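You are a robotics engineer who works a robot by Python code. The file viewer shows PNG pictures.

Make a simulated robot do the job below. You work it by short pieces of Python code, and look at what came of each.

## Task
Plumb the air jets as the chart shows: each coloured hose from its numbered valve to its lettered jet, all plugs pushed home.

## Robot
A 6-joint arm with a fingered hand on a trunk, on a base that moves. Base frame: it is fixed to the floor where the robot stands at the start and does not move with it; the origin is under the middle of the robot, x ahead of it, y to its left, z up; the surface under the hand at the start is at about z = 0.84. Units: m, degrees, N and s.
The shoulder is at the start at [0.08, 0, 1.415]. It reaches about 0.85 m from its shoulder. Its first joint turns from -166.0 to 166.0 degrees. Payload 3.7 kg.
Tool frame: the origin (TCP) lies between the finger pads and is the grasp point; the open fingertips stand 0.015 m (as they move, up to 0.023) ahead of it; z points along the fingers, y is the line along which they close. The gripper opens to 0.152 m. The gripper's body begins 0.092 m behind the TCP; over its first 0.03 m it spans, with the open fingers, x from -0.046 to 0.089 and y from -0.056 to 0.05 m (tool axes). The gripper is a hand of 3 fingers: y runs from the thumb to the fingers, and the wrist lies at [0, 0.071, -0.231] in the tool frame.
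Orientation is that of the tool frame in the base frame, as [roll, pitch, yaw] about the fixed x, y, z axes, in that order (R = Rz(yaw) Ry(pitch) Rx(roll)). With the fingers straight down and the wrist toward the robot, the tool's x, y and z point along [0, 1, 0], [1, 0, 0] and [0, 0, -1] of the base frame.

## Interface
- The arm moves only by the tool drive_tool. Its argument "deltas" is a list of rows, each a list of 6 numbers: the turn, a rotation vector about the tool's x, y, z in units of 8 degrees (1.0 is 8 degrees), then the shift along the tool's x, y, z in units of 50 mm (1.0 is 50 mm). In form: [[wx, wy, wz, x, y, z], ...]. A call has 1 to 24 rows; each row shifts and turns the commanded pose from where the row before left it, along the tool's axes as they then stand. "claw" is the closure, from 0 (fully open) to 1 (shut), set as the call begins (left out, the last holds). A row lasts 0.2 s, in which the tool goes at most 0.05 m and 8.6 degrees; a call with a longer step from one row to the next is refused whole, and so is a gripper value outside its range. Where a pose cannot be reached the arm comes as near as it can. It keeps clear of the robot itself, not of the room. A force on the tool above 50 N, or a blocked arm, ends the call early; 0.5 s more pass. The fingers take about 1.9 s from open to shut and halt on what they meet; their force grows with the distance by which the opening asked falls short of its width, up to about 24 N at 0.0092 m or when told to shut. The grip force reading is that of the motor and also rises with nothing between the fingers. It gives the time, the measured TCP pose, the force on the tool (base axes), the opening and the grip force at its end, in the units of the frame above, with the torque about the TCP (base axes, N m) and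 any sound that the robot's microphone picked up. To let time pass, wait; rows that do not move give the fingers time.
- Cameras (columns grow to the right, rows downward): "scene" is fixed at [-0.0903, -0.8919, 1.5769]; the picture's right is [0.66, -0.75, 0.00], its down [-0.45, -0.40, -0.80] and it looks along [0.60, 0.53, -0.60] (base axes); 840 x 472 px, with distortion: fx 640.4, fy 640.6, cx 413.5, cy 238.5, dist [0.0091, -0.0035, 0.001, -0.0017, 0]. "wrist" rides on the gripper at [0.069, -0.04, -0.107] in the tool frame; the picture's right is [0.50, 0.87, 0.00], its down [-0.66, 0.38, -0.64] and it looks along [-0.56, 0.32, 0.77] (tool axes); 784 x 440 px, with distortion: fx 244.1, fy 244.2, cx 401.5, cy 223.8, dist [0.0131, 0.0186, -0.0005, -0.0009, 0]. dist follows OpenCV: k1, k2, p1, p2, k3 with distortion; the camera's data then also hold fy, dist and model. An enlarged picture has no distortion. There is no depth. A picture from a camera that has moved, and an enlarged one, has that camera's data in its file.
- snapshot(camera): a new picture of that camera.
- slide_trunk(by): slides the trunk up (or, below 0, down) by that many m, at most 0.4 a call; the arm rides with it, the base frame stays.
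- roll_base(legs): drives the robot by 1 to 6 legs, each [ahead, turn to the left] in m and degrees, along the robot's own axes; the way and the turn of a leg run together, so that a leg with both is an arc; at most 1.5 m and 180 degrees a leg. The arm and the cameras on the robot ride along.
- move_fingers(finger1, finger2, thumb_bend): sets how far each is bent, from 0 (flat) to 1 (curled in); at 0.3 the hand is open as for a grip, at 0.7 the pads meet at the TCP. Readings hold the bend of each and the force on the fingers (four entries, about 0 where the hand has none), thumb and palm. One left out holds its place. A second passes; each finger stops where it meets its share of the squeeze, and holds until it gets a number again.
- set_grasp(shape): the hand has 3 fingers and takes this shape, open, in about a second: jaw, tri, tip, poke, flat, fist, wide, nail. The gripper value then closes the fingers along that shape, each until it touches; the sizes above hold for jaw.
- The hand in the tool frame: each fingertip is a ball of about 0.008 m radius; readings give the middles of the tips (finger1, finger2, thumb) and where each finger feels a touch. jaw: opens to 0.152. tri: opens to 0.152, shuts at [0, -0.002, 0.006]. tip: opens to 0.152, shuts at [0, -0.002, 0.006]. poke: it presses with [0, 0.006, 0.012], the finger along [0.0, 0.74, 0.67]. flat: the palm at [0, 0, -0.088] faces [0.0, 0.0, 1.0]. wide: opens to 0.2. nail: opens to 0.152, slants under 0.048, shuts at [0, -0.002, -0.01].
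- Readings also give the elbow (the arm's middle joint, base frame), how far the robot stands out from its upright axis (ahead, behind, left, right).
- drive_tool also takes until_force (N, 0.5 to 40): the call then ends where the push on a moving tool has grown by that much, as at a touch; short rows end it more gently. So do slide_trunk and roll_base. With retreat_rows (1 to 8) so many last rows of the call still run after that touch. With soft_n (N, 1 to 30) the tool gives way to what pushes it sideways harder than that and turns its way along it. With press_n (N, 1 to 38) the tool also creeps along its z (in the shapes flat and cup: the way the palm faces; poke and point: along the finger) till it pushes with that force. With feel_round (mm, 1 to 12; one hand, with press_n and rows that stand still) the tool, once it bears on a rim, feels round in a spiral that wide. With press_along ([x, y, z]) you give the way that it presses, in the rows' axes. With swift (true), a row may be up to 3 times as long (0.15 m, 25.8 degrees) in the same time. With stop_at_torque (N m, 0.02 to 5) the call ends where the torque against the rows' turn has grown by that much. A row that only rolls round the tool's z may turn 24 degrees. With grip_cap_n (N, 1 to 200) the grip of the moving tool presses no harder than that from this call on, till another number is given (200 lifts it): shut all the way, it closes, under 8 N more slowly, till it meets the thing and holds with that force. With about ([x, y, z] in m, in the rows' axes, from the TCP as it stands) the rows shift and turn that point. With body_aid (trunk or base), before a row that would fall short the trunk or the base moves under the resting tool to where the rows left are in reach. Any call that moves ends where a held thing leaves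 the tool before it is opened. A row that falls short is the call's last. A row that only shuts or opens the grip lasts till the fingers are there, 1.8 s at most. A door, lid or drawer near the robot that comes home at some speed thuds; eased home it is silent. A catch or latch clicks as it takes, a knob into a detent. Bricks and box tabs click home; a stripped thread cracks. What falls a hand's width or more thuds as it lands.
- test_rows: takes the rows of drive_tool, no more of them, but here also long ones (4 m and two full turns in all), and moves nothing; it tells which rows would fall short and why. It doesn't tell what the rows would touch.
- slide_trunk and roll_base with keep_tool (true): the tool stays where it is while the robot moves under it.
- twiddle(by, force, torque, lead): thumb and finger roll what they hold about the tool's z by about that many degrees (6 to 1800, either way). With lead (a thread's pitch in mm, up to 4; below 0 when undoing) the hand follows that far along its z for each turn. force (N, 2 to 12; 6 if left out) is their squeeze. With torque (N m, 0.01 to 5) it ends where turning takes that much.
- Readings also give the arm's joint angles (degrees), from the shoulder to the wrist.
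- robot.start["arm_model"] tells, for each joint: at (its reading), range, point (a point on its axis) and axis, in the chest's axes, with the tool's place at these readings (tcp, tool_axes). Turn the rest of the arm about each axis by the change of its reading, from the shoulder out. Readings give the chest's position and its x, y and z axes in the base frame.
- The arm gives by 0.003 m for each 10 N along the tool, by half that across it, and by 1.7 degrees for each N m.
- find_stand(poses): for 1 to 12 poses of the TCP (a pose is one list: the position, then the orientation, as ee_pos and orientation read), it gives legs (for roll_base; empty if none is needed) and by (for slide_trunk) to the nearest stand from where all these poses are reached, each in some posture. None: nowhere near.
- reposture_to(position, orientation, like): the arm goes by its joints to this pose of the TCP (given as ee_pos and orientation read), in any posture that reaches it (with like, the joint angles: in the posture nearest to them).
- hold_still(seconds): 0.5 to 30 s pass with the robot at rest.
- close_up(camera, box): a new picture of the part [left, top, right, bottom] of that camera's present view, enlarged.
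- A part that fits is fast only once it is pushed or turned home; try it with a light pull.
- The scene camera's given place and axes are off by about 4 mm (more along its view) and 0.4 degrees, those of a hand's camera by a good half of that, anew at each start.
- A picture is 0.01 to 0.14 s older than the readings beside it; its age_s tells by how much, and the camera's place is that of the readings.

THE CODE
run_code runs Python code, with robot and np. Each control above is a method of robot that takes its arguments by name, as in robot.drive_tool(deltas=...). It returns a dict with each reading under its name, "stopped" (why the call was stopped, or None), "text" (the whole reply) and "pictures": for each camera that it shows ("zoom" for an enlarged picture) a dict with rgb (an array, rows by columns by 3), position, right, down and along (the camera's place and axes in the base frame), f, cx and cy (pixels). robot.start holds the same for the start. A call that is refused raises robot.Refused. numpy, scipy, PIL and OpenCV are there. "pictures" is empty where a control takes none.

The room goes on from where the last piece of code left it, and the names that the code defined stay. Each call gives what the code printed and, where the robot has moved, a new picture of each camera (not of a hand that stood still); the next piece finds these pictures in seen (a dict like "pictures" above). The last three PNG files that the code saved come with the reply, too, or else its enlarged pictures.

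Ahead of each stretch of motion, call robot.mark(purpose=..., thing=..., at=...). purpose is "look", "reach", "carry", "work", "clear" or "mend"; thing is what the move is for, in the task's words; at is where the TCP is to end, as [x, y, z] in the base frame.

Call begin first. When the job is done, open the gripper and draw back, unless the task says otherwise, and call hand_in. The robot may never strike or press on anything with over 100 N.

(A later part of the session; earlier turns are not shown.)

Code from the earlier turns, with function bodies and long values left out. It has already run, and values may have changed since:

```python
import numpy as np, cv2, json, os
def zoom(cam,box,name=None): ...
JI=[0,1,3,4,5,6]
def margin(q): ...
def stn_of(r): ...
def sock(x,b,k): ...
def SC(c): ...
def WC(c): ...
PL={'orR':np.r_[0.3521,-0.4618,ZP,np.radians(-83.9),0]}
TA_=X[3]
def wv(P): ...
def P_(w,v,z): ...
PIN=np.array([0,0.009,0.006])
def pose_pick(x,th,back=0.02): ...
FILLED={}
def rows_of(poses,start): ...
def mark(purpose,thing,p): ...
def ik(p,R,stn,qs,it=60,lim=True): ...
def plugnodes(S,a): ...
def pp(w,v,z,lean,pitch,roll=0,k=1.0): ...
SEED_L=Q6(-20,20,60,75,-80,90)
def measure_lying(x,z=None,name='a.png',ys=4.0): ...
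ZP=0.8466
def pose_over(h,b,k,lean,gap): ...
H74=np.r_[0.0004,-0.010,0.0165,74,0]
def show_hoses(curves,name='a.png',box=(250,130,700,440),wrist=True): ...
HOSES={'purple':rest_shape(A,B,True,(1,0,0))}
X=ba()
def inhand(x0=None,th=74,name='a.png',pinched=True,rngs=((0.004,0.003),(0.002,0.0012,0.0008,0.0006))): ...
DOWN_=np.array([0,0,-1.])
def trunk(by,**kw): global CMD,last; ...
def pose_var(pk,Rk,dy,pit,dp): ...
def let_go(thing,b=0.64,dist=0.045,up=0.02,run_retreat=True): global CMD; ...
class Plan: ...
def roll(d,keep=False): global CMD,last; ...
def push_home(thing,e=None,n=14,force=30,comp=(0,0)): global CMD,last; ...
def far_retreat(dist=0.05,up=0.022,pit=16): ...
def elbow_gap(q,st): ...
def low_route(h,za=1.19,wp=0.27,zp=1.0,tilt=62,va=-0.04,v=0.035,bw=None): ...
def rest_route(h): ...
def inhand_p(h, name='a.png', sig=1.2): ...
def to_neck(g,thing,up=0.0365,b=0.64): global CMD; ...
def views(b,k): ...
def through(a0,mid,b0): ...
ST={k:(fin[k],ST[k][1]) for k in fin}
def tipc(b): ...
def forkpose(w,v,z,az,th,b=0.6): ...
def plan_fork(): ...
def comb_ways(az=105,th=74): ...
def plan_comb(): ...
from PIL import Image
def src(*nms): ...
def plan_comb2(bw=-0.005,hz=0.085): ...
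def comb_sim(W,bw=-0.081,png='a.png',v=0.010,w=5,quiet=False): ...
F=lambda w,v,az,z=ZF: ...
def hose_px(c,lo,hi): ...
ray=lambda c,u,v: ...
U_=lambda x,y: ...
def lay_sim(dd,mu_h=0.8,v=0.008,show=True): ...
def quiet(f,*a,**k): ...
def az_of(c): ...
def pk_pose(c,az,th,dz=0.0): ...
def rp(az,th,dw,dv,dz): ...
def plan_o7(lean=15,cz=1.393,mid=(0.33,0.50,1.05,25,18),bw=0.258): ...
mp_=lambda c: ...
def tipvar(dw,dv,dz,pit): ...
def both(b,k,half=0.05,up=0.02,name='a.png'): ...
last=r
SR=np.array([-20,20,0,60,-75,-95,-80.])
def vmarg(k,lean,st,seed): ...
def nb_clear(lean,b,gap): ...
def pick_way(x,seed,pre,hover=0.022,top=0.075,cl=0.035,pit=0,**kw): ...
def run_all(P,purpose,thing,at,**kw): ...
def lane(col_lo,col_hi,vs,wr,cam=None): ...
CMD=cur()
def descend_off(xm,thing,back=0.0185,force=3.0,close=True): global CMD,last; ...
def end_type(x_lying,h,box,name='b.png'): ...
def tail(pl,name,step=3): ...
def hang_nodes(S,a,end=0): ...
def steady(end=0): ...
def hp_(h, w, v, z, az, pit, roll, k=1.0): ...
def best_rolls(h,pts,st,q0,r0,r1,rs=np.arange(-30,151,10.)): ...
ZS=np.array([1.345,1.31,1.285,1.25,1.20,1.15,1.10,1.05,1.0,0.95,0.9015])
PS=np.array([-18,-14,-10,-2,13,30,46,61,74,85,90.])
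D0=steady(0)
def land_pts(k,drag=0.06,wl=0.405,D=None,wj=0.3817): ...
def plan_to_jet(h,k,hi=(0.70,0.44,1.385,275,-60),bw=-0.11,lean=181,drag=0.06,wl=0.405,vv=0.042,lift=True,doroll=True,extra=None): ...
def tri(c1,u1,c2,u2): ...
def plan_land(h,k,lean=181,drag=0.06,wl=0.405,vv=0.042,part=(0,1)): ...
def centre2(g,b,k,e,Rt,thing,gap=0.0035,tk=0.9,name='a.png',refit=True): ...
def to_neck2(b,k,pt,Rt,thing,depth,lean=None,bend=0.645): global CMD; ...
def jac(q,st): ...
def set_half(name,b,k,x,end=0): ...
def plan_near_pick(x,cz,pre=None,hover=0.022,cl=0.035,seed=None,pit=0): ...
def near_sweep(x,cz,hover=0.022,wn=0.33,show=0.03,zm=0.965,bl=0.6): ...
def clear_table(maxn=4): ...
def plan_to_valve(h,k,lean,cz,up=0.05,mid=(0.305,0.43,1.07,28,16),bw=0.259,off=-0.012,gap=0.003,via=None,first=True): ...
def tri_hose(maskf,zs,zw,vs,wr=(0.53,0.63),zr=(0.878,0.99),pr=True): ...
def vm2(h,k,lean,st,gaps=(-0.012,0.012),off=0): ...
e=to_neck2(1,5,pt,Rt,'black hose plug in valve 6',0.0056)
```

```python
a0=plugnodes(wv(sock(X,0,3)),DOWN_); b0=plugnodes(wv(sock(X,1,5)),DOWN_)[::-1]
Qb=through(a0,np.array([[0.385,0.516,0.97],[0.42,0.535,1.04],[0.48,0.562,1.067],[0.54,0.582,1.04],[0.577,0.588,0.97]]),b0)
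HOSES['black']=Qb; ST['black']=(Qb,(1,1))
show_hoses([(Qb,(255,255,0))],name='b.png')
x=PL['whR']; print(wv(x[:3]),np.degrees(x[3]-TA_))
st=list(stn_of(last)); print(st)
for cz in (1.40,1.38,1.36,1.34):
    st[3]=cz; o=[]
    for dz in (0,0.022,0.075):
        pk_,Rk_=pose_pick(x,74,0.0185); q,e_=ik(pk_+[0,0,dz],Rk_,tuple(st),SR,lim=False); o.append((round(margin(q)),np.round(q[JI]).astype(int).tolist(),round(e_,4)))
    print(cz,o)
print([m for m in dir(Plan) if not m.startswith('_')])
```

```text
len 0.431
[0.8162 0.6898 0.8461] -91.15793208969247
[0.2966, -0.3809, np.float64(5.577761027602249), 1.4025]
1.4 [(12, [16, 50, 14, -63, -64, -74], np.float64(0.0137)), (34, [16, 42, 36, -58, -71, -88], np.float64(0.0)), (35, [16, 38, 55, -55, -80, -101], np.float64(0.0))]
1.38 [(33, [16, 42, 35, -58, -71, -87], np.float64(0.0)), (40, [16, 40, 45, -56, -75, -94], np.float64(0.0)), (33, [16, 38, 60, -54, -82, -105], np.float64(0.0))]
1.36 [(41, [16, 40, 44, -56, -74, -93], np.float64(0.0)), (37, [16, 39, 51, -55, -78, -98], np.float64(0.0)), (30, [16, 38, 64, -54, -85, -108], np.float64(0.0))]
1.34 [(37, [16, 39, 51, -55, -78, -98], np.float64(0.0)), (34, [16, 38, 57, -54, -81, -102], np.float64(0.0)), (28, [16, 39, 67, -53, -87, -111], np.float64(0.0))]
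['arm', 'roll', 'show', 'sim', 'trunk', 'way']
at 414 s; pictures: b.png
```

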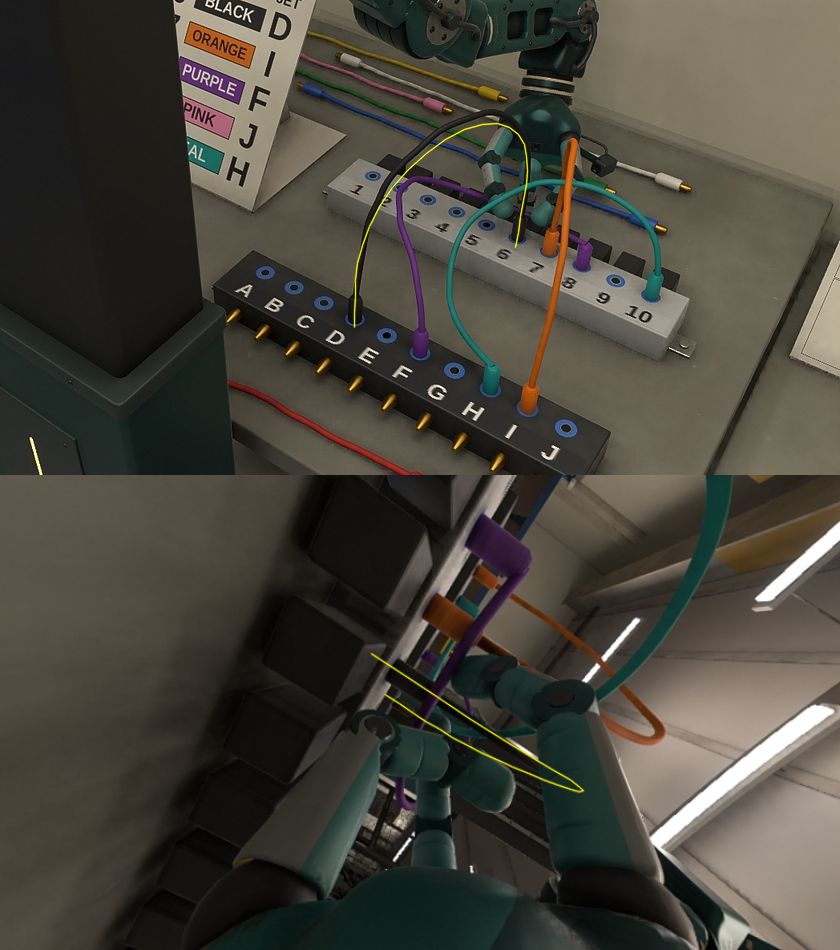

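```python
x=PL['whR']; pk_,Rk_=pose_pick(x,74,0.0185); dzt=0.033
pl=Plan([.64,.64,1])
pl.way(pose_var(pk_,Rk_,0,0,np.array([0,0,0.085])),SR,pre=far_retreat(),post=[(pk_+[0,0,0.022+dzt],Rk_,0.7)],cl=0.035,v=0.048,w=8.2,zmin=0.92)
pl.trunk(pl.st[3]-dzt); print(pl.ok); pl.show(H74)
```

```text
rows 35 ikerr 0.0000 margin 6 (2, [13, 31, 60, -12, -109, 144]) max dq 9 end [16, 39, 48, -56, -76, -96] {'coils': (0.0169, 'f3.0', 0), 'plug7': (0.0131, 'f1.tip', 0), 'plug6': (0.0051, 'f2.tip', 0), 'h_purple': (0.0027, 'f2.tip', 0), 'h_orange': (0.0134, 'f1.tip', 0), 'h_black': (0.005, 'f2.tip', 0)}
ride {'table': (0.023, 'f1.tip')} 
True
0.0 [0.579 0.592 0.891] [-0.  0. -1.] 19 [  14   33   42  -18 -104  147]
0.2 [0.588 0.589 0.894] [ 0.04 -0.01 -1.  ] 19 [  14   33   46  -17 -106  147]
0.4 [0.605 0.583 0.901] [ 0.12 -0.04 -0.99] 19 [  13   31   54  -15 -108  146]
0.6 [0.625 0.579 0.908] [ 0.21 -0.08 -0.97] 20 [  13   31   60  -12 -109  144]
0.8 [0.636 0.585 0.909] [ 0.22 -0.12 -0.97] 25 [  12   31   62  -12 -108  139]
1.0 [0.642 0.596 0.908] [ 0.17 -0.15 -0.97] 32 [  11   31   60  -14 -107  133]
1.2 [0.649 0.607 0.907] [ 0.11 -0.17 -0.98] 38 [  11   31   58  -16 -106  126]
1.4 [0.658 0.617 0.906] [ 0.04 -0.19 -0.98] 45 [  10   32   56  -18 -105  119]
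1.6 [0.667 0.627 0.906] [-0.04 -0.21 -0.98] 51 [   9   32   54  -20 -105  112]
1.8 [0.678 0.636 0.906] [-0.12 -0.21 -0.97] 56 [   8   33   51  -22 -104  105]
2.0 [0.69  0.644 0.907] [-0.21 -0.21 -0.96] 62 [   8   34   49  -24 -103   98]
2.2 [0.702 0.651 0.907] [-0.29 -0.2  -0.93] 67 [   8   34   47  -26 -103   91]
2.4 [0.715 0.658 0.908] [-0.38 -0.18 -0.91] 73 [   7   35   45  -27 -102   84]
2.6 [0.728 0.664 0.908] [-0.46 -0.15 -0.87] 78 [   7   36   44  -29 -102   76]
2.8 [0.741 0.669 0.908] [-0.54 -0.11 -0.84] 83 [   7   36   43  -31 -102   68]
3.0 [0.754 0.674 0.908] [-0.61 -0.07 -0.79] 88 [   7   37   42  -33 -102   60]
3.2 [0.766 0.678 0.908] [-0.67 -0.02 -0.74] 92 [   8   37   42  -36 -101   52]
3.4 [0.778 0.681 0.907] [-0.72  0.04 -0.69] 97 [   8   37   42  -38 -101   43]
3.6 [0.788 0.684 0.907] [-0.76  0.1  -0.64] 101 [   8   37   42  -40 -101   34]
3.8 [0.797 0.686 0.907] [-0.8   0.17 -0.58] 105 [   9   37   43  -41 -101   25]
4.0 [0.805 0.688 0.906] [-0.82  0.24 -0.52] 108 [  10   37   45  -43 -100   16]
4.2 [0.811 0.69  0.907] [-0.83  0.32 -0.46] 112 [  10   37   46  -45 -100    7]
4.4 [0.816 0.691 0.907] [-0.82  0.4  -0.4 ] 115 [ 11  36  48 -47 -99  -2]
4.6 [0.819 0.692 0.908] [-0.81  0.47 -0.35] 117 [ 12  36  50 -49 -99 -12]
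4.8 [0.82  0.693 0.909] [-0.78  0.55 -0.29] 120 [ 12  36  52 -50 -98 -21]
5.0 [0.82  0.693 0.91 ] [-0.74  0.62 -0.23] 121 [ 13  35  54 -52 -97 -31]
5.2 [0.819 0.694 0.912] [-0.69  0.7  -0.18] 122 [ 14  35  56 -53 -96 -40]
5.4 [0.817 0.694 0.914] [-0.63  0.76 -0.14] 122 [ 14  35  57 -54 -95 -50]
5.6 [0.814 0.695 0.917] [-0.56  0.82 -0.09] 121 [ 15  35  58 -55 -93 -59]
5.8 [0.812 0.695 0.919] [-0.48  0.88 -0.06] 119 [ 15  35  59 -56 -91 -67]
6.0 [0.81  0.695 0.922] [-0.39  0.92 -0.03] 116 [ 15  35  60 -56 -89 -76]
6.2 [0.81  0.695 0.924] [-0.29  0.96 -0.01] 110 [ 16  36  60 -56 -87 -84]
6.4 [0.811 0.694 0.926] [-0.19  0.98  0.  ] 103 [ 16  37  59 -55 -85 -91]
6.6 [0.814 0.693 0.924] [-0.09  1.    0.  ] 95 [ 16  38  57 -55 -82 -98]
6.8 [0.815 0.693 0.913] [-0.03  1.    0.  ] 90 [ 16  38  53 -55 -79 -99]
7.0 [0.816 0.692 0.898] [-0.02  1.   -0.  ] 89 [ 16  39  48 -56 -76 -96]
7.5 [0.816 0.692 0.898] [-0.02  1.   -0.  ] 89 [ 16  39  48 -56 -76 -96]
7.7 [0.816 0.692 0.895] [-0.02  1.   -0.  ] 89 [ 16  39  48 -56 -76 -96]
7.9 [0.816 0.692 0.887] [-0.02  1.   -0.  ] 89 [ 16  39  48 -56 -76 -96]
8.1 [0.816 0.692 0.877] [-0.02  1.   -0.  ] 89 [ 16  39  48 -56 -76 -96]
8.2 [0.816 0.692 0.869] [-0.02  1.   -0.  ] 89 [ 16  39  48 -56 -76 -96]
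8.4 [0.816 0.692 0.865] [-0.02  1.   -0.  ] 89 [ 16  39  48 -56 -76 -96]
8.8 [0.816 0.692 0.865] [-0.02  1.   -0.  ] 89 [ 16  39  48 -56 -76 -96]
at 414 s; pictures: none, as the robot has not moved
```

```python
run_all(pl.steps[0][1],'reach','white hose plug',pk_)
trunk(-dzt)
xm=measure_lying(x)
```

```text
err mm [-2.1  1.7 -0.7] deg [ 0.02 -0.2   0.26]
stopped: None | time_s 422.0 | ee_pos [0.8797, -0.5892, 0.9106] | force [0.6, 0.1, -0.1] | wrist_torque [0.01, 0.03, 0.04] | bend [0.64, 0.64, 1.0] | finger forces [0.1, 0.0, 0.0, 0.0, 0.1, 0.0] | joint angles [15.4, 38.2, 0.0, 49.9, -55.4, -76.7, -96.7] | chest position [0.2963, -0.381, 1.4026]
   extra: {"joints allow a turn about the tool's z of": [30.0, -60.0]}
stopped: None | time_s 423.0 | ee_pos [0.8793, -0.5891, 0.8775] | force [-0.2, 0.4, 0.0] | joint angles [15.4, 38.1, 0.0, 50.1, -55.4, -76.8, -96.7] | chest position [0.2967, -0.3811, 1.3704]
plug [0.8132 0.6916 0.8466] yaw -90.9 shift mm [-2.8 -2.1  0.5] [99] 0.055
at 423 s; pictures: scene, wrist, a.png
```

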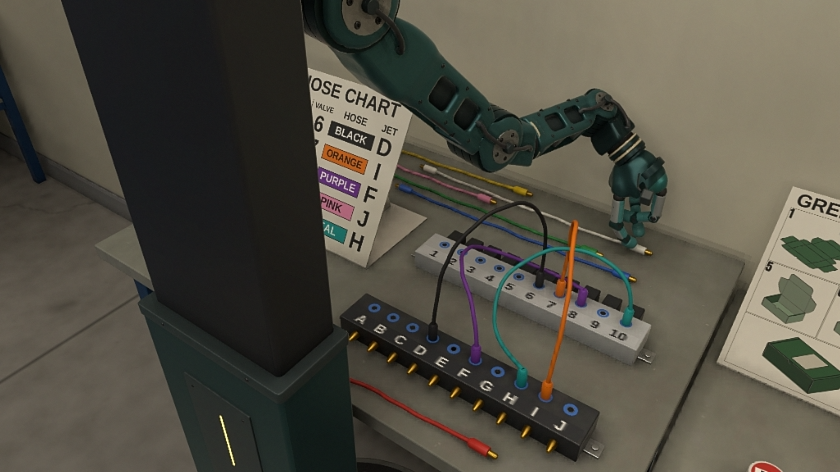

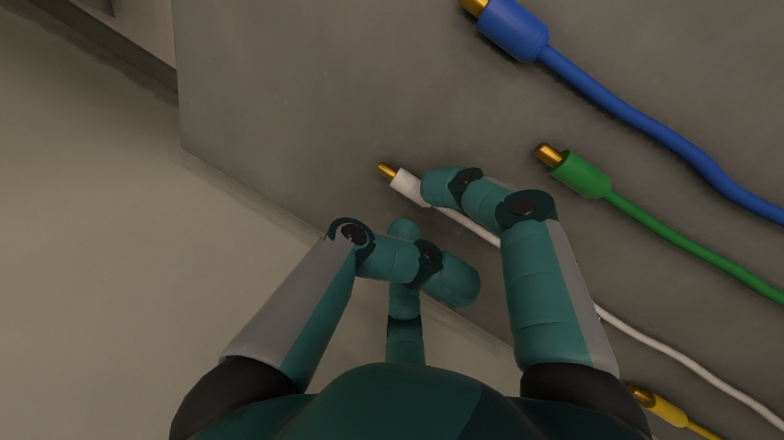

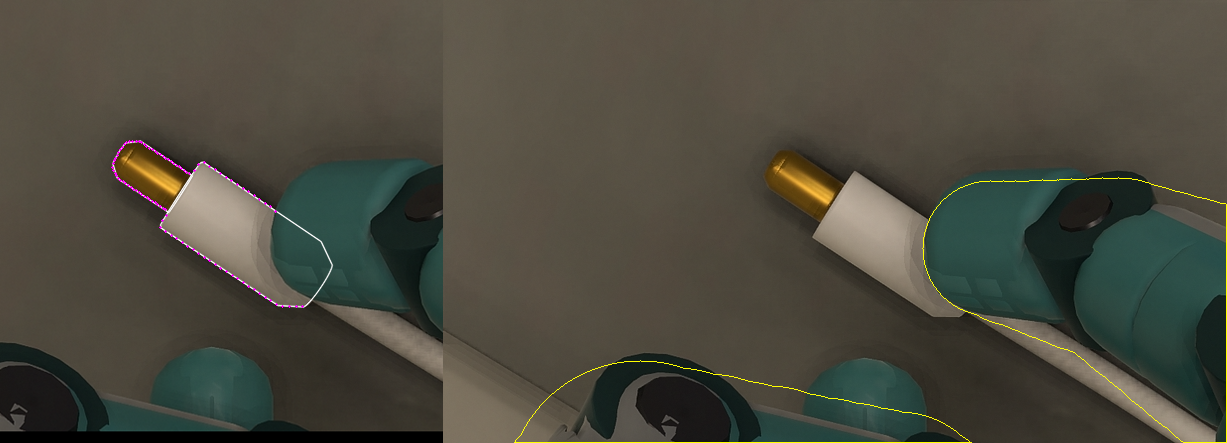

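```python
descend_off(xm,'white hose plug')
h=inhand(H74)
```

```text
delta mm [  0.1   3.4 -20.5]
  err mm [ 0.3 -0.   6. ] deg [0. 0. 0.]
stopped: None | time_s 425.9 | ee_pos [0.88, -0.5925, 0.8607] | force [0.3, -1.1, 0.1] | wrist_torque [0.0, 0.01, 0.0] | bend [0.64, 0.64, 1.0] | finger forces [0.0, 0.0, 0.0, 0.0, 0.1, 0.1] | joint angles [15.8, 39.5, 0.0, 43.4, -56.5, -73.6, -92.4] | chest position [0.2971, -0.3812, 1.3704]
   extra: {"joints allow a turn about the tool's z of": [20.0, -60.0], 'a touch in row 8; it went on from row 11': ''}
  above pick height mm 3.2 lateral [ 1.5 -1.4]
stopped: None | time_s 426.9 | ee_pos [0.8801, -0.5925, 0.8607] | force [0.6, 0.1, 0.3] | bend [0.69, 0.69, 1.0] | finger forces [10.7, 10.7, 0.0, 0.0, 0.0, 0.0] | fingertips [[0.0108, 0.0062, 0.003], [-0.0107, 0.0056, 0.0032], [-0.0001, 0.0295, -0.0426]]
   extra: {'mean force': [-0.15, -0.39, -0.04], 'touch': [[0.0065, 0.0072, 0.0103], [-0.0056, 0.0074, 0.0098], None]}
in hand: shoulder [ 0.0005 -0.0089  0.014 ] theta 72.3 skew -0.4 pinch back 0.0194 x 0.0006 out 0.0022 [93] med 0.110 tipmid 0.0001
at 427 s; pictures: scene, wrist, a.png
```

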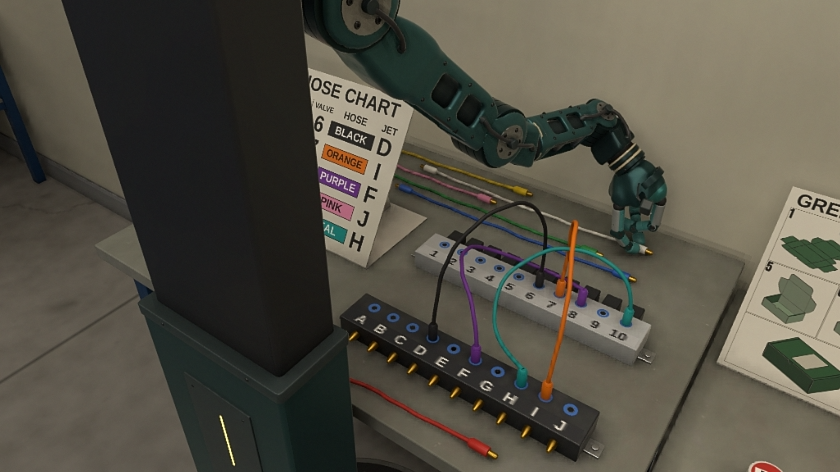

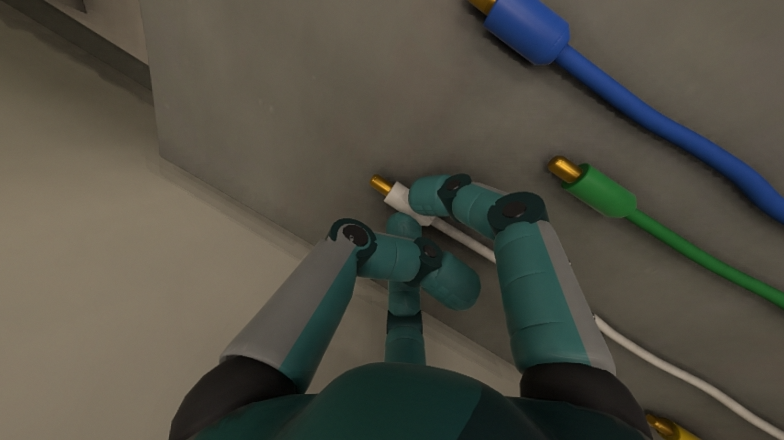

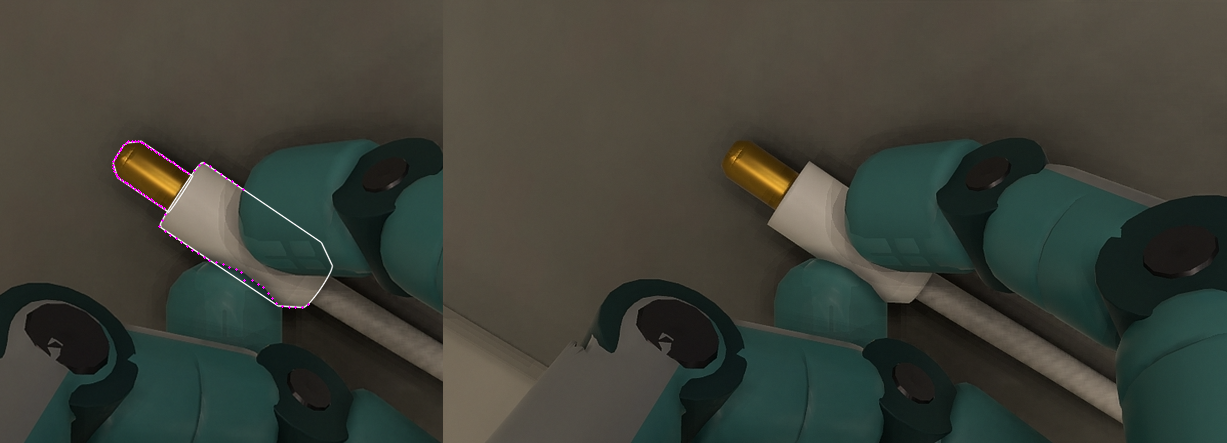

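```python
mark('carry','white hose plug to jet G',sock(X,0,6)+[0,0,0.03])
trunk(1.465-stn_of(last)[3])
out=end_type(xm,h,(400,110,700,290))
```

```text
stopped: None | time_s 428.6 | ee_pos [0.8792, -0.5923, 0.9535] | force [-0.2, 0.5, -0.1] | joint angles [15.8, 39.4, 0.0, 43.9, -56.4, -73.8, -92.7] | chest position [0.2972, -0.3817, 1.4644]
   extra: {'touch': [[0.0063, 0.0074, 0.0098], [-0.0065, 0.0078, 0.0098], None]}
at 429 s; pictures: scene, wrist, b.png
```

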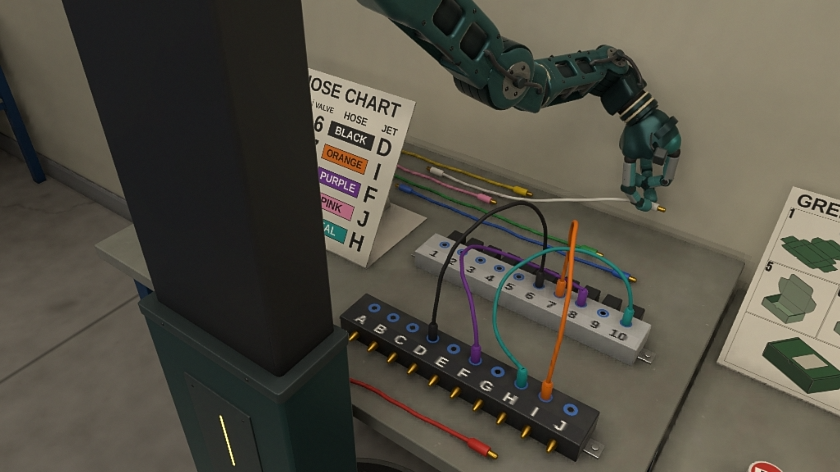

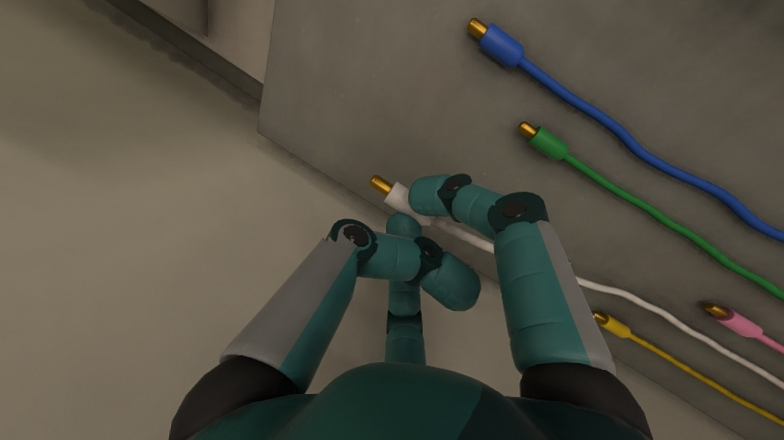

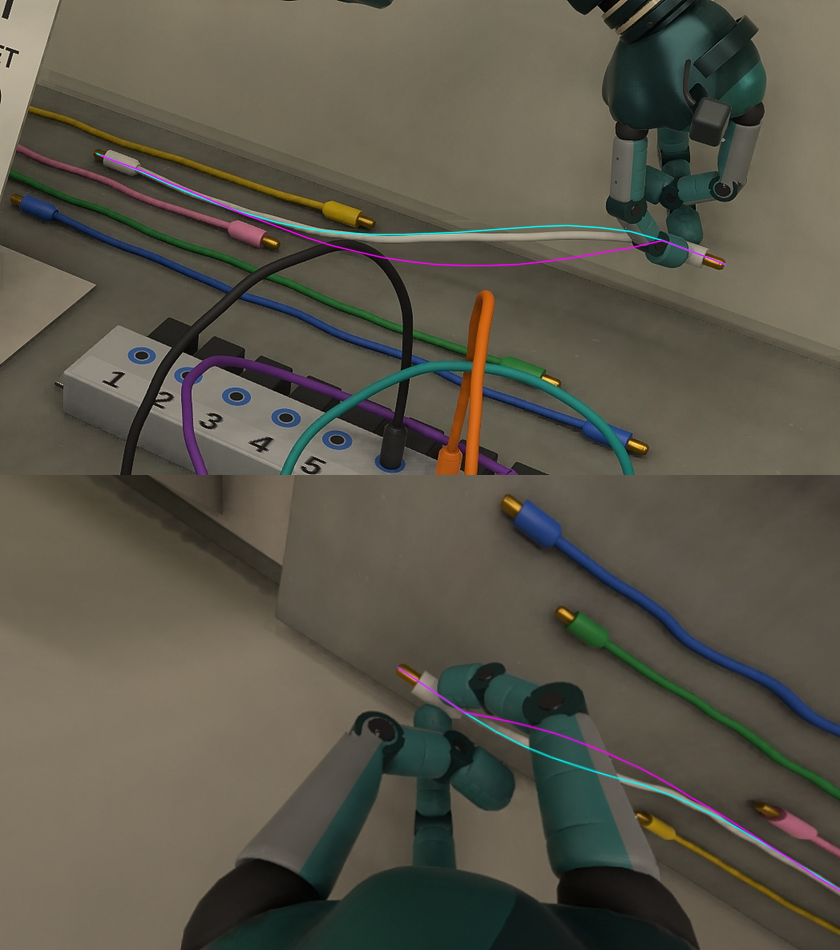

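```python
print(ZS,PS,np.round(D0,3))
def plan_land2(pl,h,k,lean=181,drag=0.06,wl=0.39,wn=0.335,vv=0.042,part=(0,1),vleg=0.513,v0=0.44,w0=None):
    ph,Rh=pose_over(h,0,k,lean,0.011); L_=[list(l) for l in land_pts(k,drag,wl)]; rl=[90,95,95,95,95,93,91,90,90,270-lean]
    for l in L_:
        t=np.clip((l[1]-(vleg-0.20))/0.14,0,1); t=t*t*(3-2*t); l[0]=wl+(wn-wl)*t
    L_[-1][0]=0.5*(wn+0.3817)+0.004
    if 0 in part: pl.arm([hp_(h,(wl-0.02) if w0 is None else w0,0.5*(v0+L_[0][1]),1.385,272,-40,50),hp_(h,*L_[0],rl[0],k=0.8)],v=vv,w=8,sm=1.0)
    if 1 in part: pl.arm([hp_(h,*L_[i],rl[i],k=(0.6 if i==1 else 0.8 if i==2 else 1.0)) for i in range(1,len(L_))]+[(ph,Rh,0.5)],v=vv,w=8)
    print(np.round(L_,3)); return pl
pl=Plan([.69,.69,1]); p,R=CMD; c=wv(p+R@PIN)
pl.arm([pp(c[0]+0.005,c[1]-0.02,1.12,272,-22),pp(0.80,0.46,1.385,275,-60)],v=0.042,w=8)
pl.roll(-0.122)
plan_land2(pl,h,6,v0=0.46,w0=0.40)
print(pl.ok,min(elbow_gap(f_[3],f_[4]) for f_ in pl.fr))
pl.show(h,3)
```

```text
[1.345  1.31   1.285  1.25   1.2    1.15   1.1    1.05   1.     0.95   0.9015] [-18. -14. -10.  -2.  13.  30.  46.  61.  74.  85.  90.] [0.12  0.125 0.178 0.233 0.276 0.324 0.356 0.377 0.393 0.403 0.418]
rows 14 ikerr 0.0000 margin 23 (8, [-10, 36, 88, -98, -92, -124]) max dq 9 end [-24, 43, 87, -121, -86, -133] {}
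ride {} 
rows 15 ikerr 0.0000 margin 20 (14, [-54, 21, 109, -114, -95, -54]) max dq 8 end [-54, 21, 109, -114, -95, -54] {}
rows 21 ikerr 0.0000 margin 12 (10, [-9, -19, 135, -53, -80, -14]) max dq 13 end [45, 3, 78, 27, -61, -55] {'plugF': (0.0153, 'f1.tip', 20), 'plugH': (0.0139, 'f2.tip', 20), 'h_teal': (0.0104, 'f2.tip', 20), 'h_purple': (0.0095, 'f1.1', 20)}
[[  0.39    0.248   1.345 270.    -18.   ]
 [  0.39    0.271   1.31  270.    -14.   ]
 [  0.387   0.332   1.285 270.    -10.   ]
 [  0.356   0.394   1.25  270.     -2.   ]
 [  0.336   0.445   1.2   270.     13.   ]
 [  0.335   0.5     1.15  270.     30.   ]
 [  0.335   0.539   1.1   270.     46.   ]
 [  0.335   0.568   1.05  270.     61.   ]
 [  0.335   0.59    1.    270.     74.   ]
 [  0.362   0.607   0.95  270.     85.   ]]
True 0.05567484362866715
0.0 [0.813 0.692 0.942] [-0.01  1.   -0.03] 90 [ 16  39  44 -56 -74 -92]
0.6 [0.816 0.681 1.041] [0.02 0.98 0.18] 91 [  10   34   67  -66  -84 -104]
1.2 [0.817 0.649 1.156] [0.04 0.91 0.42] 92 [   1   34   81  -81  -90 -116]
1.8 [0.81  0.578 1.255] [0.05 0.78 0.62] 94 [ -10   36   88  -98  -92 -124]
2.4 [0.804 0.507 1.353] [0.05 0.62 0.79] 95 [ -20   41   88 -115  -89 -131]
3.3 [0.801 0.472 1.4  ] [0.05 0.52 0.85] 95 [ -24   43   87 -121  -86 -133]
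3.9 [0.773 0.472 1.4  ] [0.05 0.52 0.85] 95 [ -24   43   87 -121  -86 -133]
4.5 [0.702 0.472 1.4  ] [0.05 0.52 0.85] 95 [ -24   43   87 -121  -86 -133]
5.1 [0.611 0.471 1.4  ] [0.05 0.52 0.85] 95 [ -24   43   87 -121  -86 -133]
5.6 [0.52 0.47 1.4 ] [0.05 0.52 0.85] 95 [ -24   43   87 -121  -86 -133]
6.2 [0.45 0.47 1.4 ] [0.05 0.52 0.85] 95 [ -24   43   87 -121  -86 -133]
6.8 [0.422 0.47  1.4  ] [0.05 0.52 0.85] 95 [ -24   43   87 -121  -86 -133]
7.6 [0.418 0.448 1.397] [0.03 0.57 0.82] 104 [ -28   41   94 -119  -86 -131]
8.2 [0.408 0.394 1.39 ] [0.01 0.69 0.73] 125 [ -37   36  109 -114  -85 -121]
8.8 [0.399 0.342 1.38 ] [0.01 0.79 0.62] 144 [ -44   29  117 -112  -85 -105]
9.4 [0.395 0.296 1.363] [-0.02  0.88  0.48] 155 [ -49   24  116 -114  -90  -82]
10.0 [0.391 0.255 1.348] [-0.01  0.94  0.34] 162 [ -53   21  111 -114  -94  -58]
10.9 [0.39  0.255 1.334] [-0.    0.96  0.3 ] 163 [ -53   19  109 -114  -95  -50]
11.5 [0.386 0.322 1.288] [-0.    0.98  0.19] 163 [ -47    8  115 -107  -95  -36]
12.1 [0.349 0.413 1.23 ] [-0.    1.   -0.06] 162 [-39  -8 128 -93 -96 -24]
12.7 [0.335 0.489 1.159] [ 0.    0.9  -0.44] 163 [-19 -18 135 -65 -86 -13]
13.3 [0.335 0.546 1.088] [ 0.    0.65 -0.76] 168 [ 12 -20 133 -27 -70 -25]
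13.9 [0.339 0.587 1.005] [ 0.    0.31 -0.95] 175 [ 38 -13 116   8 -67 -44]
14.5 [0.371 0.615 0.927] [ 0.    0.05 -1.  ] 180 [ 45  -1  89  23 -65 -52]
15.4 [0.381 0.624 0.902] [ 0. -0. -1.] 181 [ 45   3  78  27 -61 -55]
at 429 s; pictures: none, as the robot has not moved
```

```python
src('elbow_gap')
for bw in (-0.122,-0.14,-0.16):
    pl=Plan([.69,.69,1]); p,R=CMD; c=wv(p+R@PIN)
    quiet(pl.arm,[pp(c[0]+0.005,c[1]-0.02,1.12,272,-22),pp(0.80,0.46,1.385,275,-60)],v=0.042,w=8)
    quiet(pl.roll,bw)
    quiet(plan_land2,pl,h,6,v0=0.46,w0=0.40)
    g=[elbow_gap(f_[3],f_[4]) for f_ in pl.fr]; i=int(np.argmin(g))
    q=pl.q; st=pl.st; o=[]
    for gap in (0.011,-0.013):
        pq=pose_over(h,0,6,181,gap); q,e_=ik(pq[0],pq[1],st,q,lim=False); o.append((round(margin(q)),np.round(q[JI]).astype(int).tolist()))
    print(bw,pl.ok,'gap %.3f'%g[i],np.round(pl.fr[i][3][JI]),min(margin(f_[3]) for f_ in pl.fr),o)
```

```text
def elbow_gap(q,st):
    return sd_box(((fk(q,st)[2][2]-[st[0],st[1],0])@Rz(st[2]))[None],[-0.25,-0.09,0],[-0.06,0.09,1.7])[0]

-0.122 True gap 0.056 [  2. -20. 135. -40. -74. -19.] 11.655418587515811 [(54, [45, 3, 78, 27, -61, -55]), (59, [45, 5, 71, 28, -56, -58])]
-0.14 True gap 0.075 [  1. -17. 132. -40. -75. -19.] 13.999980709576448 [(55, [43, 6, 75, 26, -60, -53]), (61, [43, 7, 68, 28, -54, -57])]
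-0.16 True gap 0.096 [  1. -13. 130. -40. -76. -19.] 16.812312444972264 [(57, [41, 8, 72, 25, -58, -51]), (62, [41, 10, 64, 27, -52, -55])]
at 429 s; pictures: none, as the robot has not moved
```

```python
bw=-0.145
pl=Plan([.69,.69,1]); p,R=CMD; c=wv(p+R@PIN)
quiet(pl.arm,[pp(c[0]+0.005,c[1]-0.02,1.12,272,-22),pp(0.80,0.46,1.385,275,-60)],v=0.042,w=8)
quiet(pl.roll,bw)
quiet(plan_land2,pl,h,6,v0=0.46,w0=0.40)
st_=dict(ST); st_['white']=(out[0].copy(),(0,0))
import time; t0=time.time()
try:
    res=pl.sim(st_,'white',0,h)
    print(type(res),time.time()-t0)
    fin=res[0] if isinstance(res,tuple) else res
    print({n:np.round(np.asarray(fin[n] if not isinstance(fin[n],tuple) else fin[n][0])[::3],3).tolist() for n in ('white','black')})
except Exception as ex:
    import traceback; traceback.print_exc()
for cz in (1.46,1.44,1.412):
  for xw,xv in ((0.39,0.235),(0.36,0.235)):
    xx=np.r_[P_(xw,xv,ZP),TA_+np.radians(90),0]; pk2,Rk2=pose_pick(xx,74,0.0185); s_=list(pl.st); s_[3]=cz; q,e_=ik(pk2,Rk2,tuple(s_),SEED_L,lim=False); print(cz,xw,round(margin(q)),np.round(q[JI]),round(e_,4),round(elbow_gap(q,s_),3))
```

```text
touches: {'teal/orange': (0.0, 17.1), 'purple/black': (0.0, 0.0), 'purple/orange': (0.0, 17.1), 'teal/black': (0.4, 17.1), 'orange/black': (0.6, 17.1), 'black/white': (15.1, 17.1)} T 15.6 max moment 0.0601
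<class 'dict'> 8.126949787139893
{'white': [[0.381, 0.624, 0.889], [0.381, 0.619, 0.953], [0.38, 0.566, 0.986], [0.378, 0.502, 0.976], [0.377, 0.443, 0.947], [0.376, 0.387, 0.913], [0.375, 0.33, 0.882], [0.374, 0.27, 0.855], [0.373, 0.207, 0.846]], 'black': [[0.382, 0.513, 0.865], [0.381, 0.514, 0.929], [0.387, 0.522, 0.994], [0.415, 0.545, 1.047], [0.468, 0.575, 1.068], [0.524, 0.596, 1.044], [0.561, 0.6, 0.991], [0.578, 0.591, 0.929], [0.581, 0.587, 0.864]]}
1.46 0.39 12 [ -4.  43.  14.  62. -69.  63.] 0.0028 0.396
1.46 0.36 38 [ -4.  27.  45.  58. -77.  77.] 0.0 0.327
1.44 0.39 35 [ -4.  34.  37.  58. -77.  76.] 0.0 0.359
1.44 0.36 35 [ -4.  25.  53.  57. -80.  83.] 0.0 0.316
1.412 0.39 33 [ -4.  30.  50.  57. -82.  84.] 0.0 0.343
1.412 0.36 31 [ -4.  23.  63.  56. -84.  89.] 0.0 0.307
at 429 s; pictures: a.png
```

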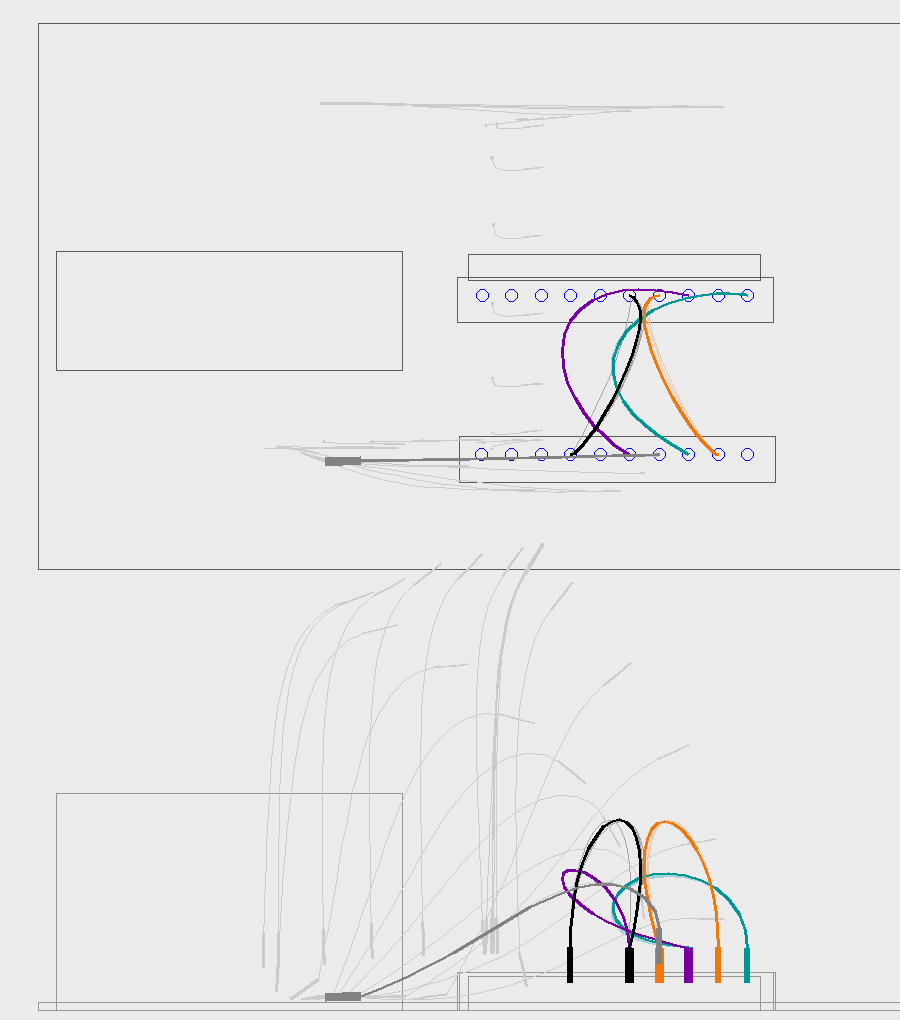

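```python
run_all(pl.steps[0][1],'carry','white hose plug to jet G',sock(X,0,6)+[0,0,0.03])
z=zoom('scene',(330,60,630,300))
```

```text
err mm [2.  2.1 1.2] deg [-0.06  0.29  0.1 ]
stopped: None | time_s 431.9 | ee_pos [0.8443, -0.3697, 1.3964] | force [-0.3, -0.1, -0.5] | wrist_torque [-0.03, -0.02, 0.0] | bend [0.69, 0.69, 1.0] | finger forces [11.2, 11.6, 0.0, 0.0, 0.1, 0.0] | joint angles [-24.0, 43.8, 0.0, 86.3, -121.2, -86.3, -133.7] | chest position [0.2967, -0.3812, 1.4644]
   extra: {'touch': [[0.0049, 0.0094, 0.0089], [-0.0066, 0.0085, 0.0092], None], "joints allow a turn about the tool's z of": [40.0, -30.0]}
at 432 s; pictures: scene, wrist, 941_zoom.png
```

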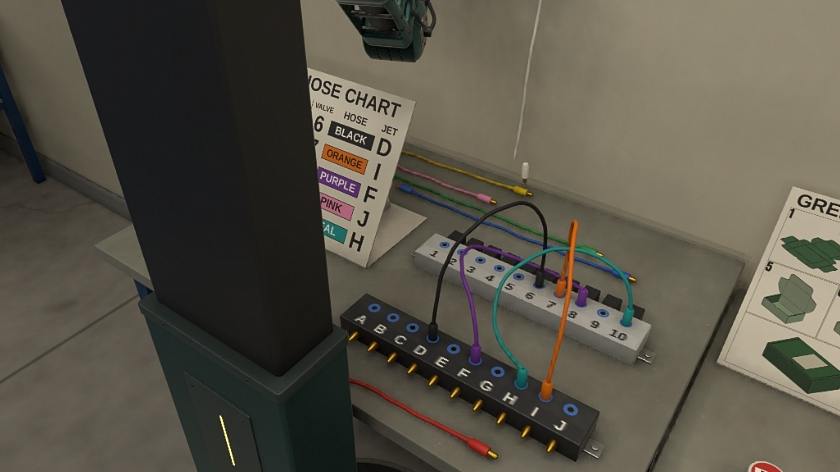

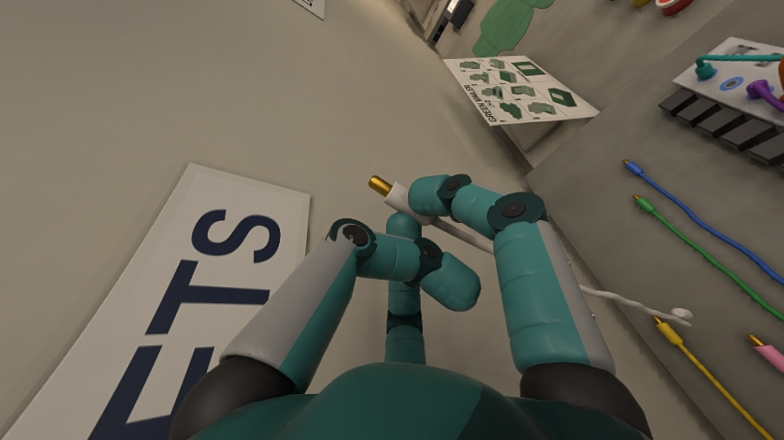

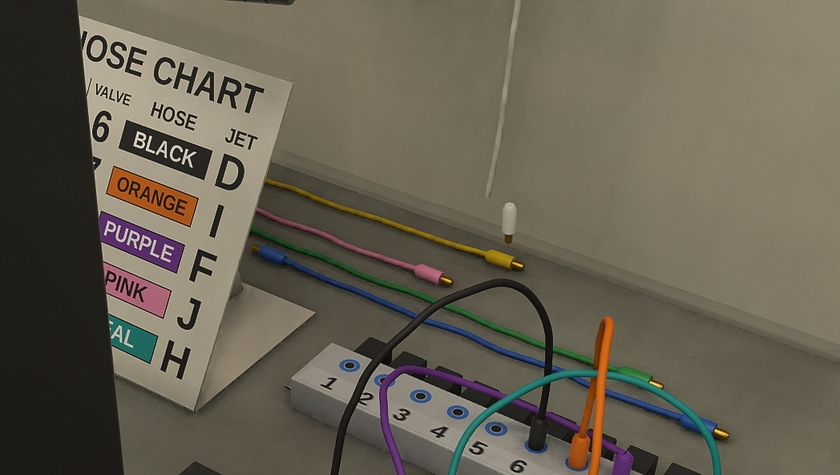

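```python
ims=[]
for i in range(3):
    z=zoom('scene',(480,120,570,200)); w_=zoom('wrist',(620,270,730,350)); ims.append(np.vstack([cv2.resize(z['rgb'],(450,400)),cv2.resize(w_['rgb'],(450,330))])); time.sleep(0.2)
Image.fromarray(np.hstack(ims)).save('a.png')
```

```text
at 436 s; pictures: a.png
```

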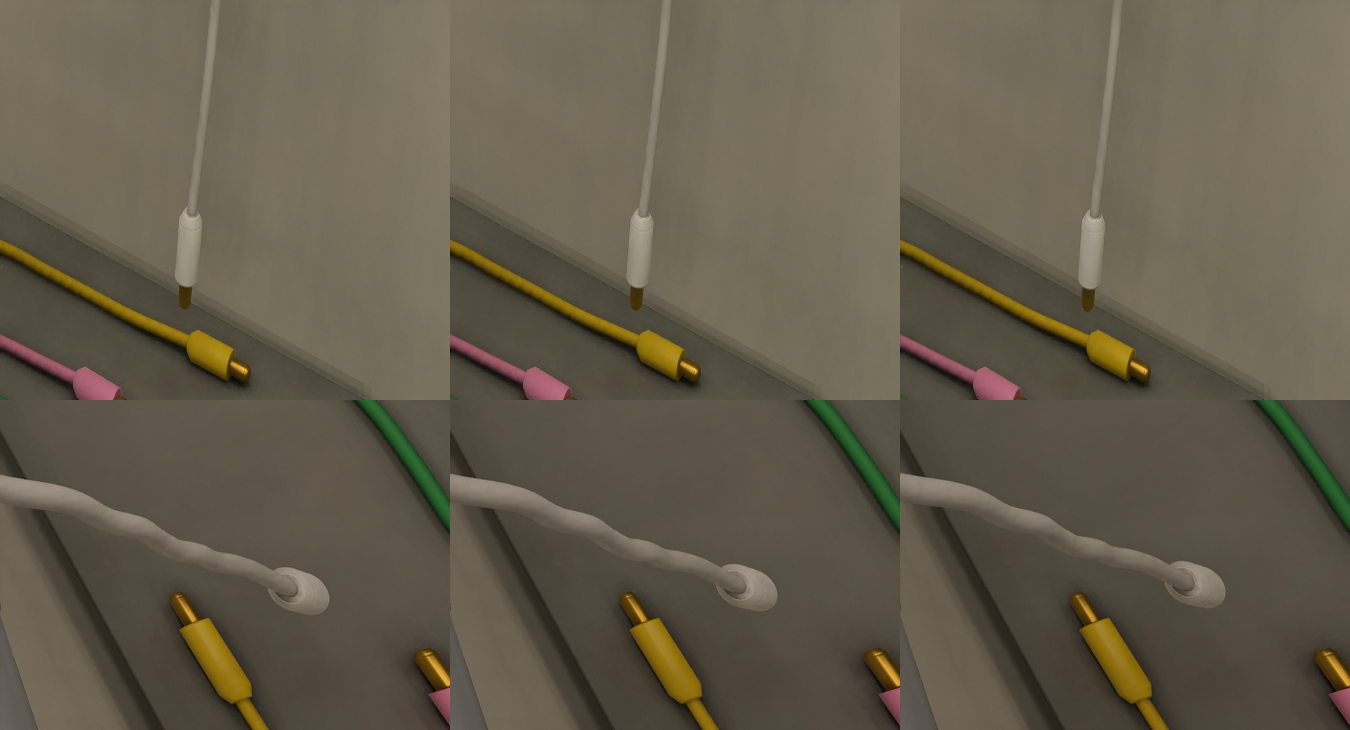

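```python
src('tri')
cs=SC(z); cw=WC(w_)
a=np.array([188*z['rgb'].shape[1]/450,310*z['rgb'].shape[0]/400]); b=np.array([288*w_['rgb'].shape[1]/450,(578-400)*w_['rgb'].shape[0]/330])
a2=np.array([194*z['rgb'].shape[1]/450,214*z['rgb'].shape[0]/400])
def tri2(c1,u1,c2,u2):
    d1=ray(c1,*u1); d2=ray(c2,*u2); d1=d1/np.linalg.norm(d1); d2=d2/np.linalg.norm(d2); t=np.linalg.lstsq(np.stack([d1,-d2],1),c2['position']-c1['position'],rcond=None)[0]; A=c1['position']+d1*t[0]; B=c2['position']+d2*t[1]; return wv((A+B)/2),np.linalg.norm(A-B)
print(tri2(cs,a2,cw,b))
```

```text
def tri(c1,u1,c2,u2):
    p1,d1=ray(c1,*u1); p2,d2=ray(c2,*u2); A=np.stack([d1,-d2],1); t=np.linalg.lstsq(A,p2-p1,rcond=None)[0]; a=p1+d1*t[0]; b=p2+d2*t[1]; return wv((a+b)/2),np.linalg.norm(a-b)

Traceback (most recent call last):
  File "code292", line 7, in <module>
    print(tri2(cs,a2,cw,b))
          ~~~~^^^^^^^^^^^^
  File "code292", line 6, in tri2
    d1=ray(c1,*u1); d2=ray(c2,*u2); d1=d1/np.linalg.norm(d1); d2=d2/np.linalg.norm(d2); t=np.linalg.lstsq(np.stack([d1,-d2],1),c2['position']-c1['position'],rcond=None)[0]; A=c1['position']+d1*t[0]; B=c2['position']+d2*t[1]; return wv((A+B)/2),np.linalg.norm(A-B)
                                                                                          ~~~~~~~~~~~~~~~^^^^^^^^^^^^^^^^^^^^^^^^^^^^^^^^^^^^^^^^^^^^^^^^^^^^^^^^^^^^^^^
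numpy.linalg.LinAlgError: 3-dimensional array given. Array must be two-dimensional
at 436 s; pictures: none, as the robot has not moved
```

```python
print(tri(cs,a2,cw,b)); print(wv(np.array([*stn_of(last)[:2],0])))
```

```text
(array([0.8015, 0.4171, 0.9445]), np.float64(0.0005747680128465802))
[0.256  0.4097 0.    ]
at 436 s; pictures: none, as the robot has not moved
```

```python
mark('carry','white hose plug to jet G',sock(X,0,6)+[0,0,0.03])
roll((-0.145-0.256)*0.972); stn=stn_of(last)
pl=Plan([.69,.69,1]); plan_land2(pl,h,6,v0=0.46,w0=0.40); print(pl.ok,min(elbow_gap(f_[3],f_[4]) for f_ in pl.fr))
print(robot.test_rows(deltas=rows_of(pl.steps[0][1],CMD))['text'])
```

```text
stopped: None | time_s 439.3 | ee_pos [0.4573, -0.4075, 1.3962] | force [0.3, 0.0, 0.7] | finger forces [11.1, 11.6, 0.0, 0.0, 0.0, 0.0] | robot x, y, heading [-0.0879, -0.4182, 6.1] | chest position [-0.0904, -0.4171, 1.4629]
   extra: {'touch': [[0.0055, 0.0079, 0.0088], [-0.0056, 0.0084, 0.0089], None]}
  base w,v [-0.1328  0.4056] heading 5.7
rows 15 ikerr 0.0000 margin 21 (14, [-52, 22, 108, -113, -94, -53]) max dq 8 end [-52, 22, 108, -113, -94, -53] {}
rows 21 ikerr 0.0000 margin 13 (10, [-8, -17, 134, -52, -80, -16]) max dq 13 end [44, 5, 77, 26, -61, -54] {'plugF': (0.0153, 'f1.tip', 20), 'plugH': (0.0139, 'f2.tip', 20), 'h_teal': (0.0104, 'f2.tip', 20), 'h_purple': (0.0095, 'f1.1', 20)}
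[[  0.39    0.248   1.345 270.    -18.   ]
 [  0.39    0.271   1.31  270.    -14.   ]
 [  0.387   0.332   1.285 270.    -10.   ]
 [  0.356   0.394   1.25  270.     -2.   ]
 [  0.336   0.445   1.2   270.     13.   ]
 [  0.335   0.5     1.15  270.     30.   ]
 [  0.335   0.539   1.1   270.     46.   ]
 [  0.335   0.568   1.05  270.     61.   ]
 [  0.335   0.59    1.    270.     74.   ]
 [  0.362   0.607   0.95  270.     85.   ]]
True 0.06794210426206528
every row is in reach
fingertips at the last pose, as now bent (base frame): [[0.407, -0.194, 1.331], [0.407, -0.187, 1.351], [0.368, -0.16, 1.329]]
at 439 s; pictures: scene, wrist
```

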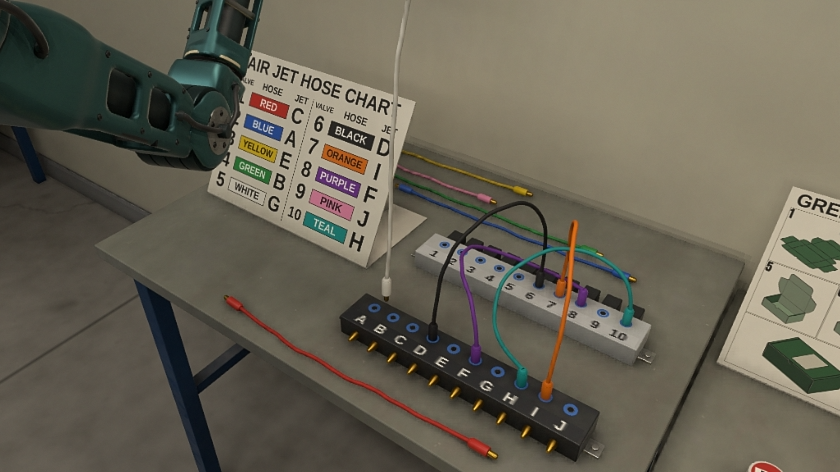

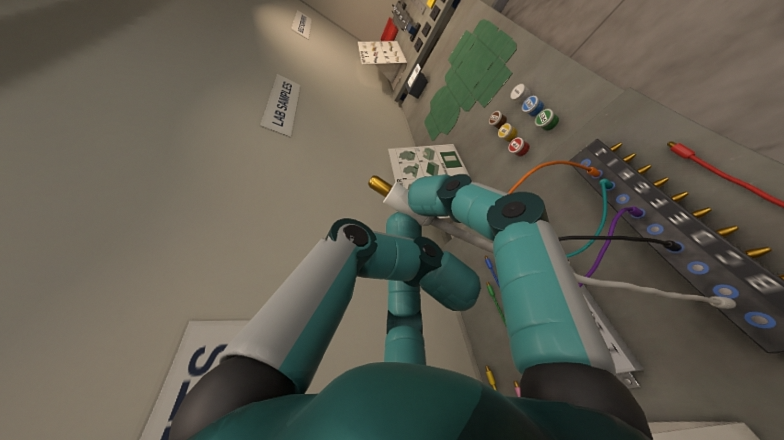

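```python
run_all(pl.steps[0][1],'carry','white hose plug to jet G',sock(X,0,6)+[0,0,0.03])
print(robot.test_rows(deltas=rows_of(pl.steps[1][1],CMD))['text'])
z=zoom('scene',(200,60,500,330))
```

```text
err mm [-0.4 -0.2 -0.1] deg [ 0.17  0.27 -0.2 ]
stopped: None | time_s 445.5 | ee_pos [0.4012, -0.1957, 1.3414] | force [-0.1, 0.6, -0.4] | wrist_torque [-0.05, 0.03, 0.03] | bend [0.7, 0.69, 1.0] | finger forces [12.7, 12.8, 0.0, 0.1, 0.1, 0.0] | joint angles [-52.7, 21.6, 0.0, 108.4, -113.6, -94.3, -53.4] | chest position [-0.0905, -0.4189, 1.4636]
   extra: {'touch': [[0.0051, 0.0082, 0.0086], [-0.0066, 0.008, 0.01], None], "joints allow a turn about the tool's z of": [230.0, -110.0]}
every row is in reach
fingertips at the last pose, as now bent (base frame): [[0.437, -0.573, 0.919], [0.44, -0.594, 0.919], [0.402, -0.587, 0.955]]
at 446 s; pictures: scene, wrist, 955_zoom.png
```

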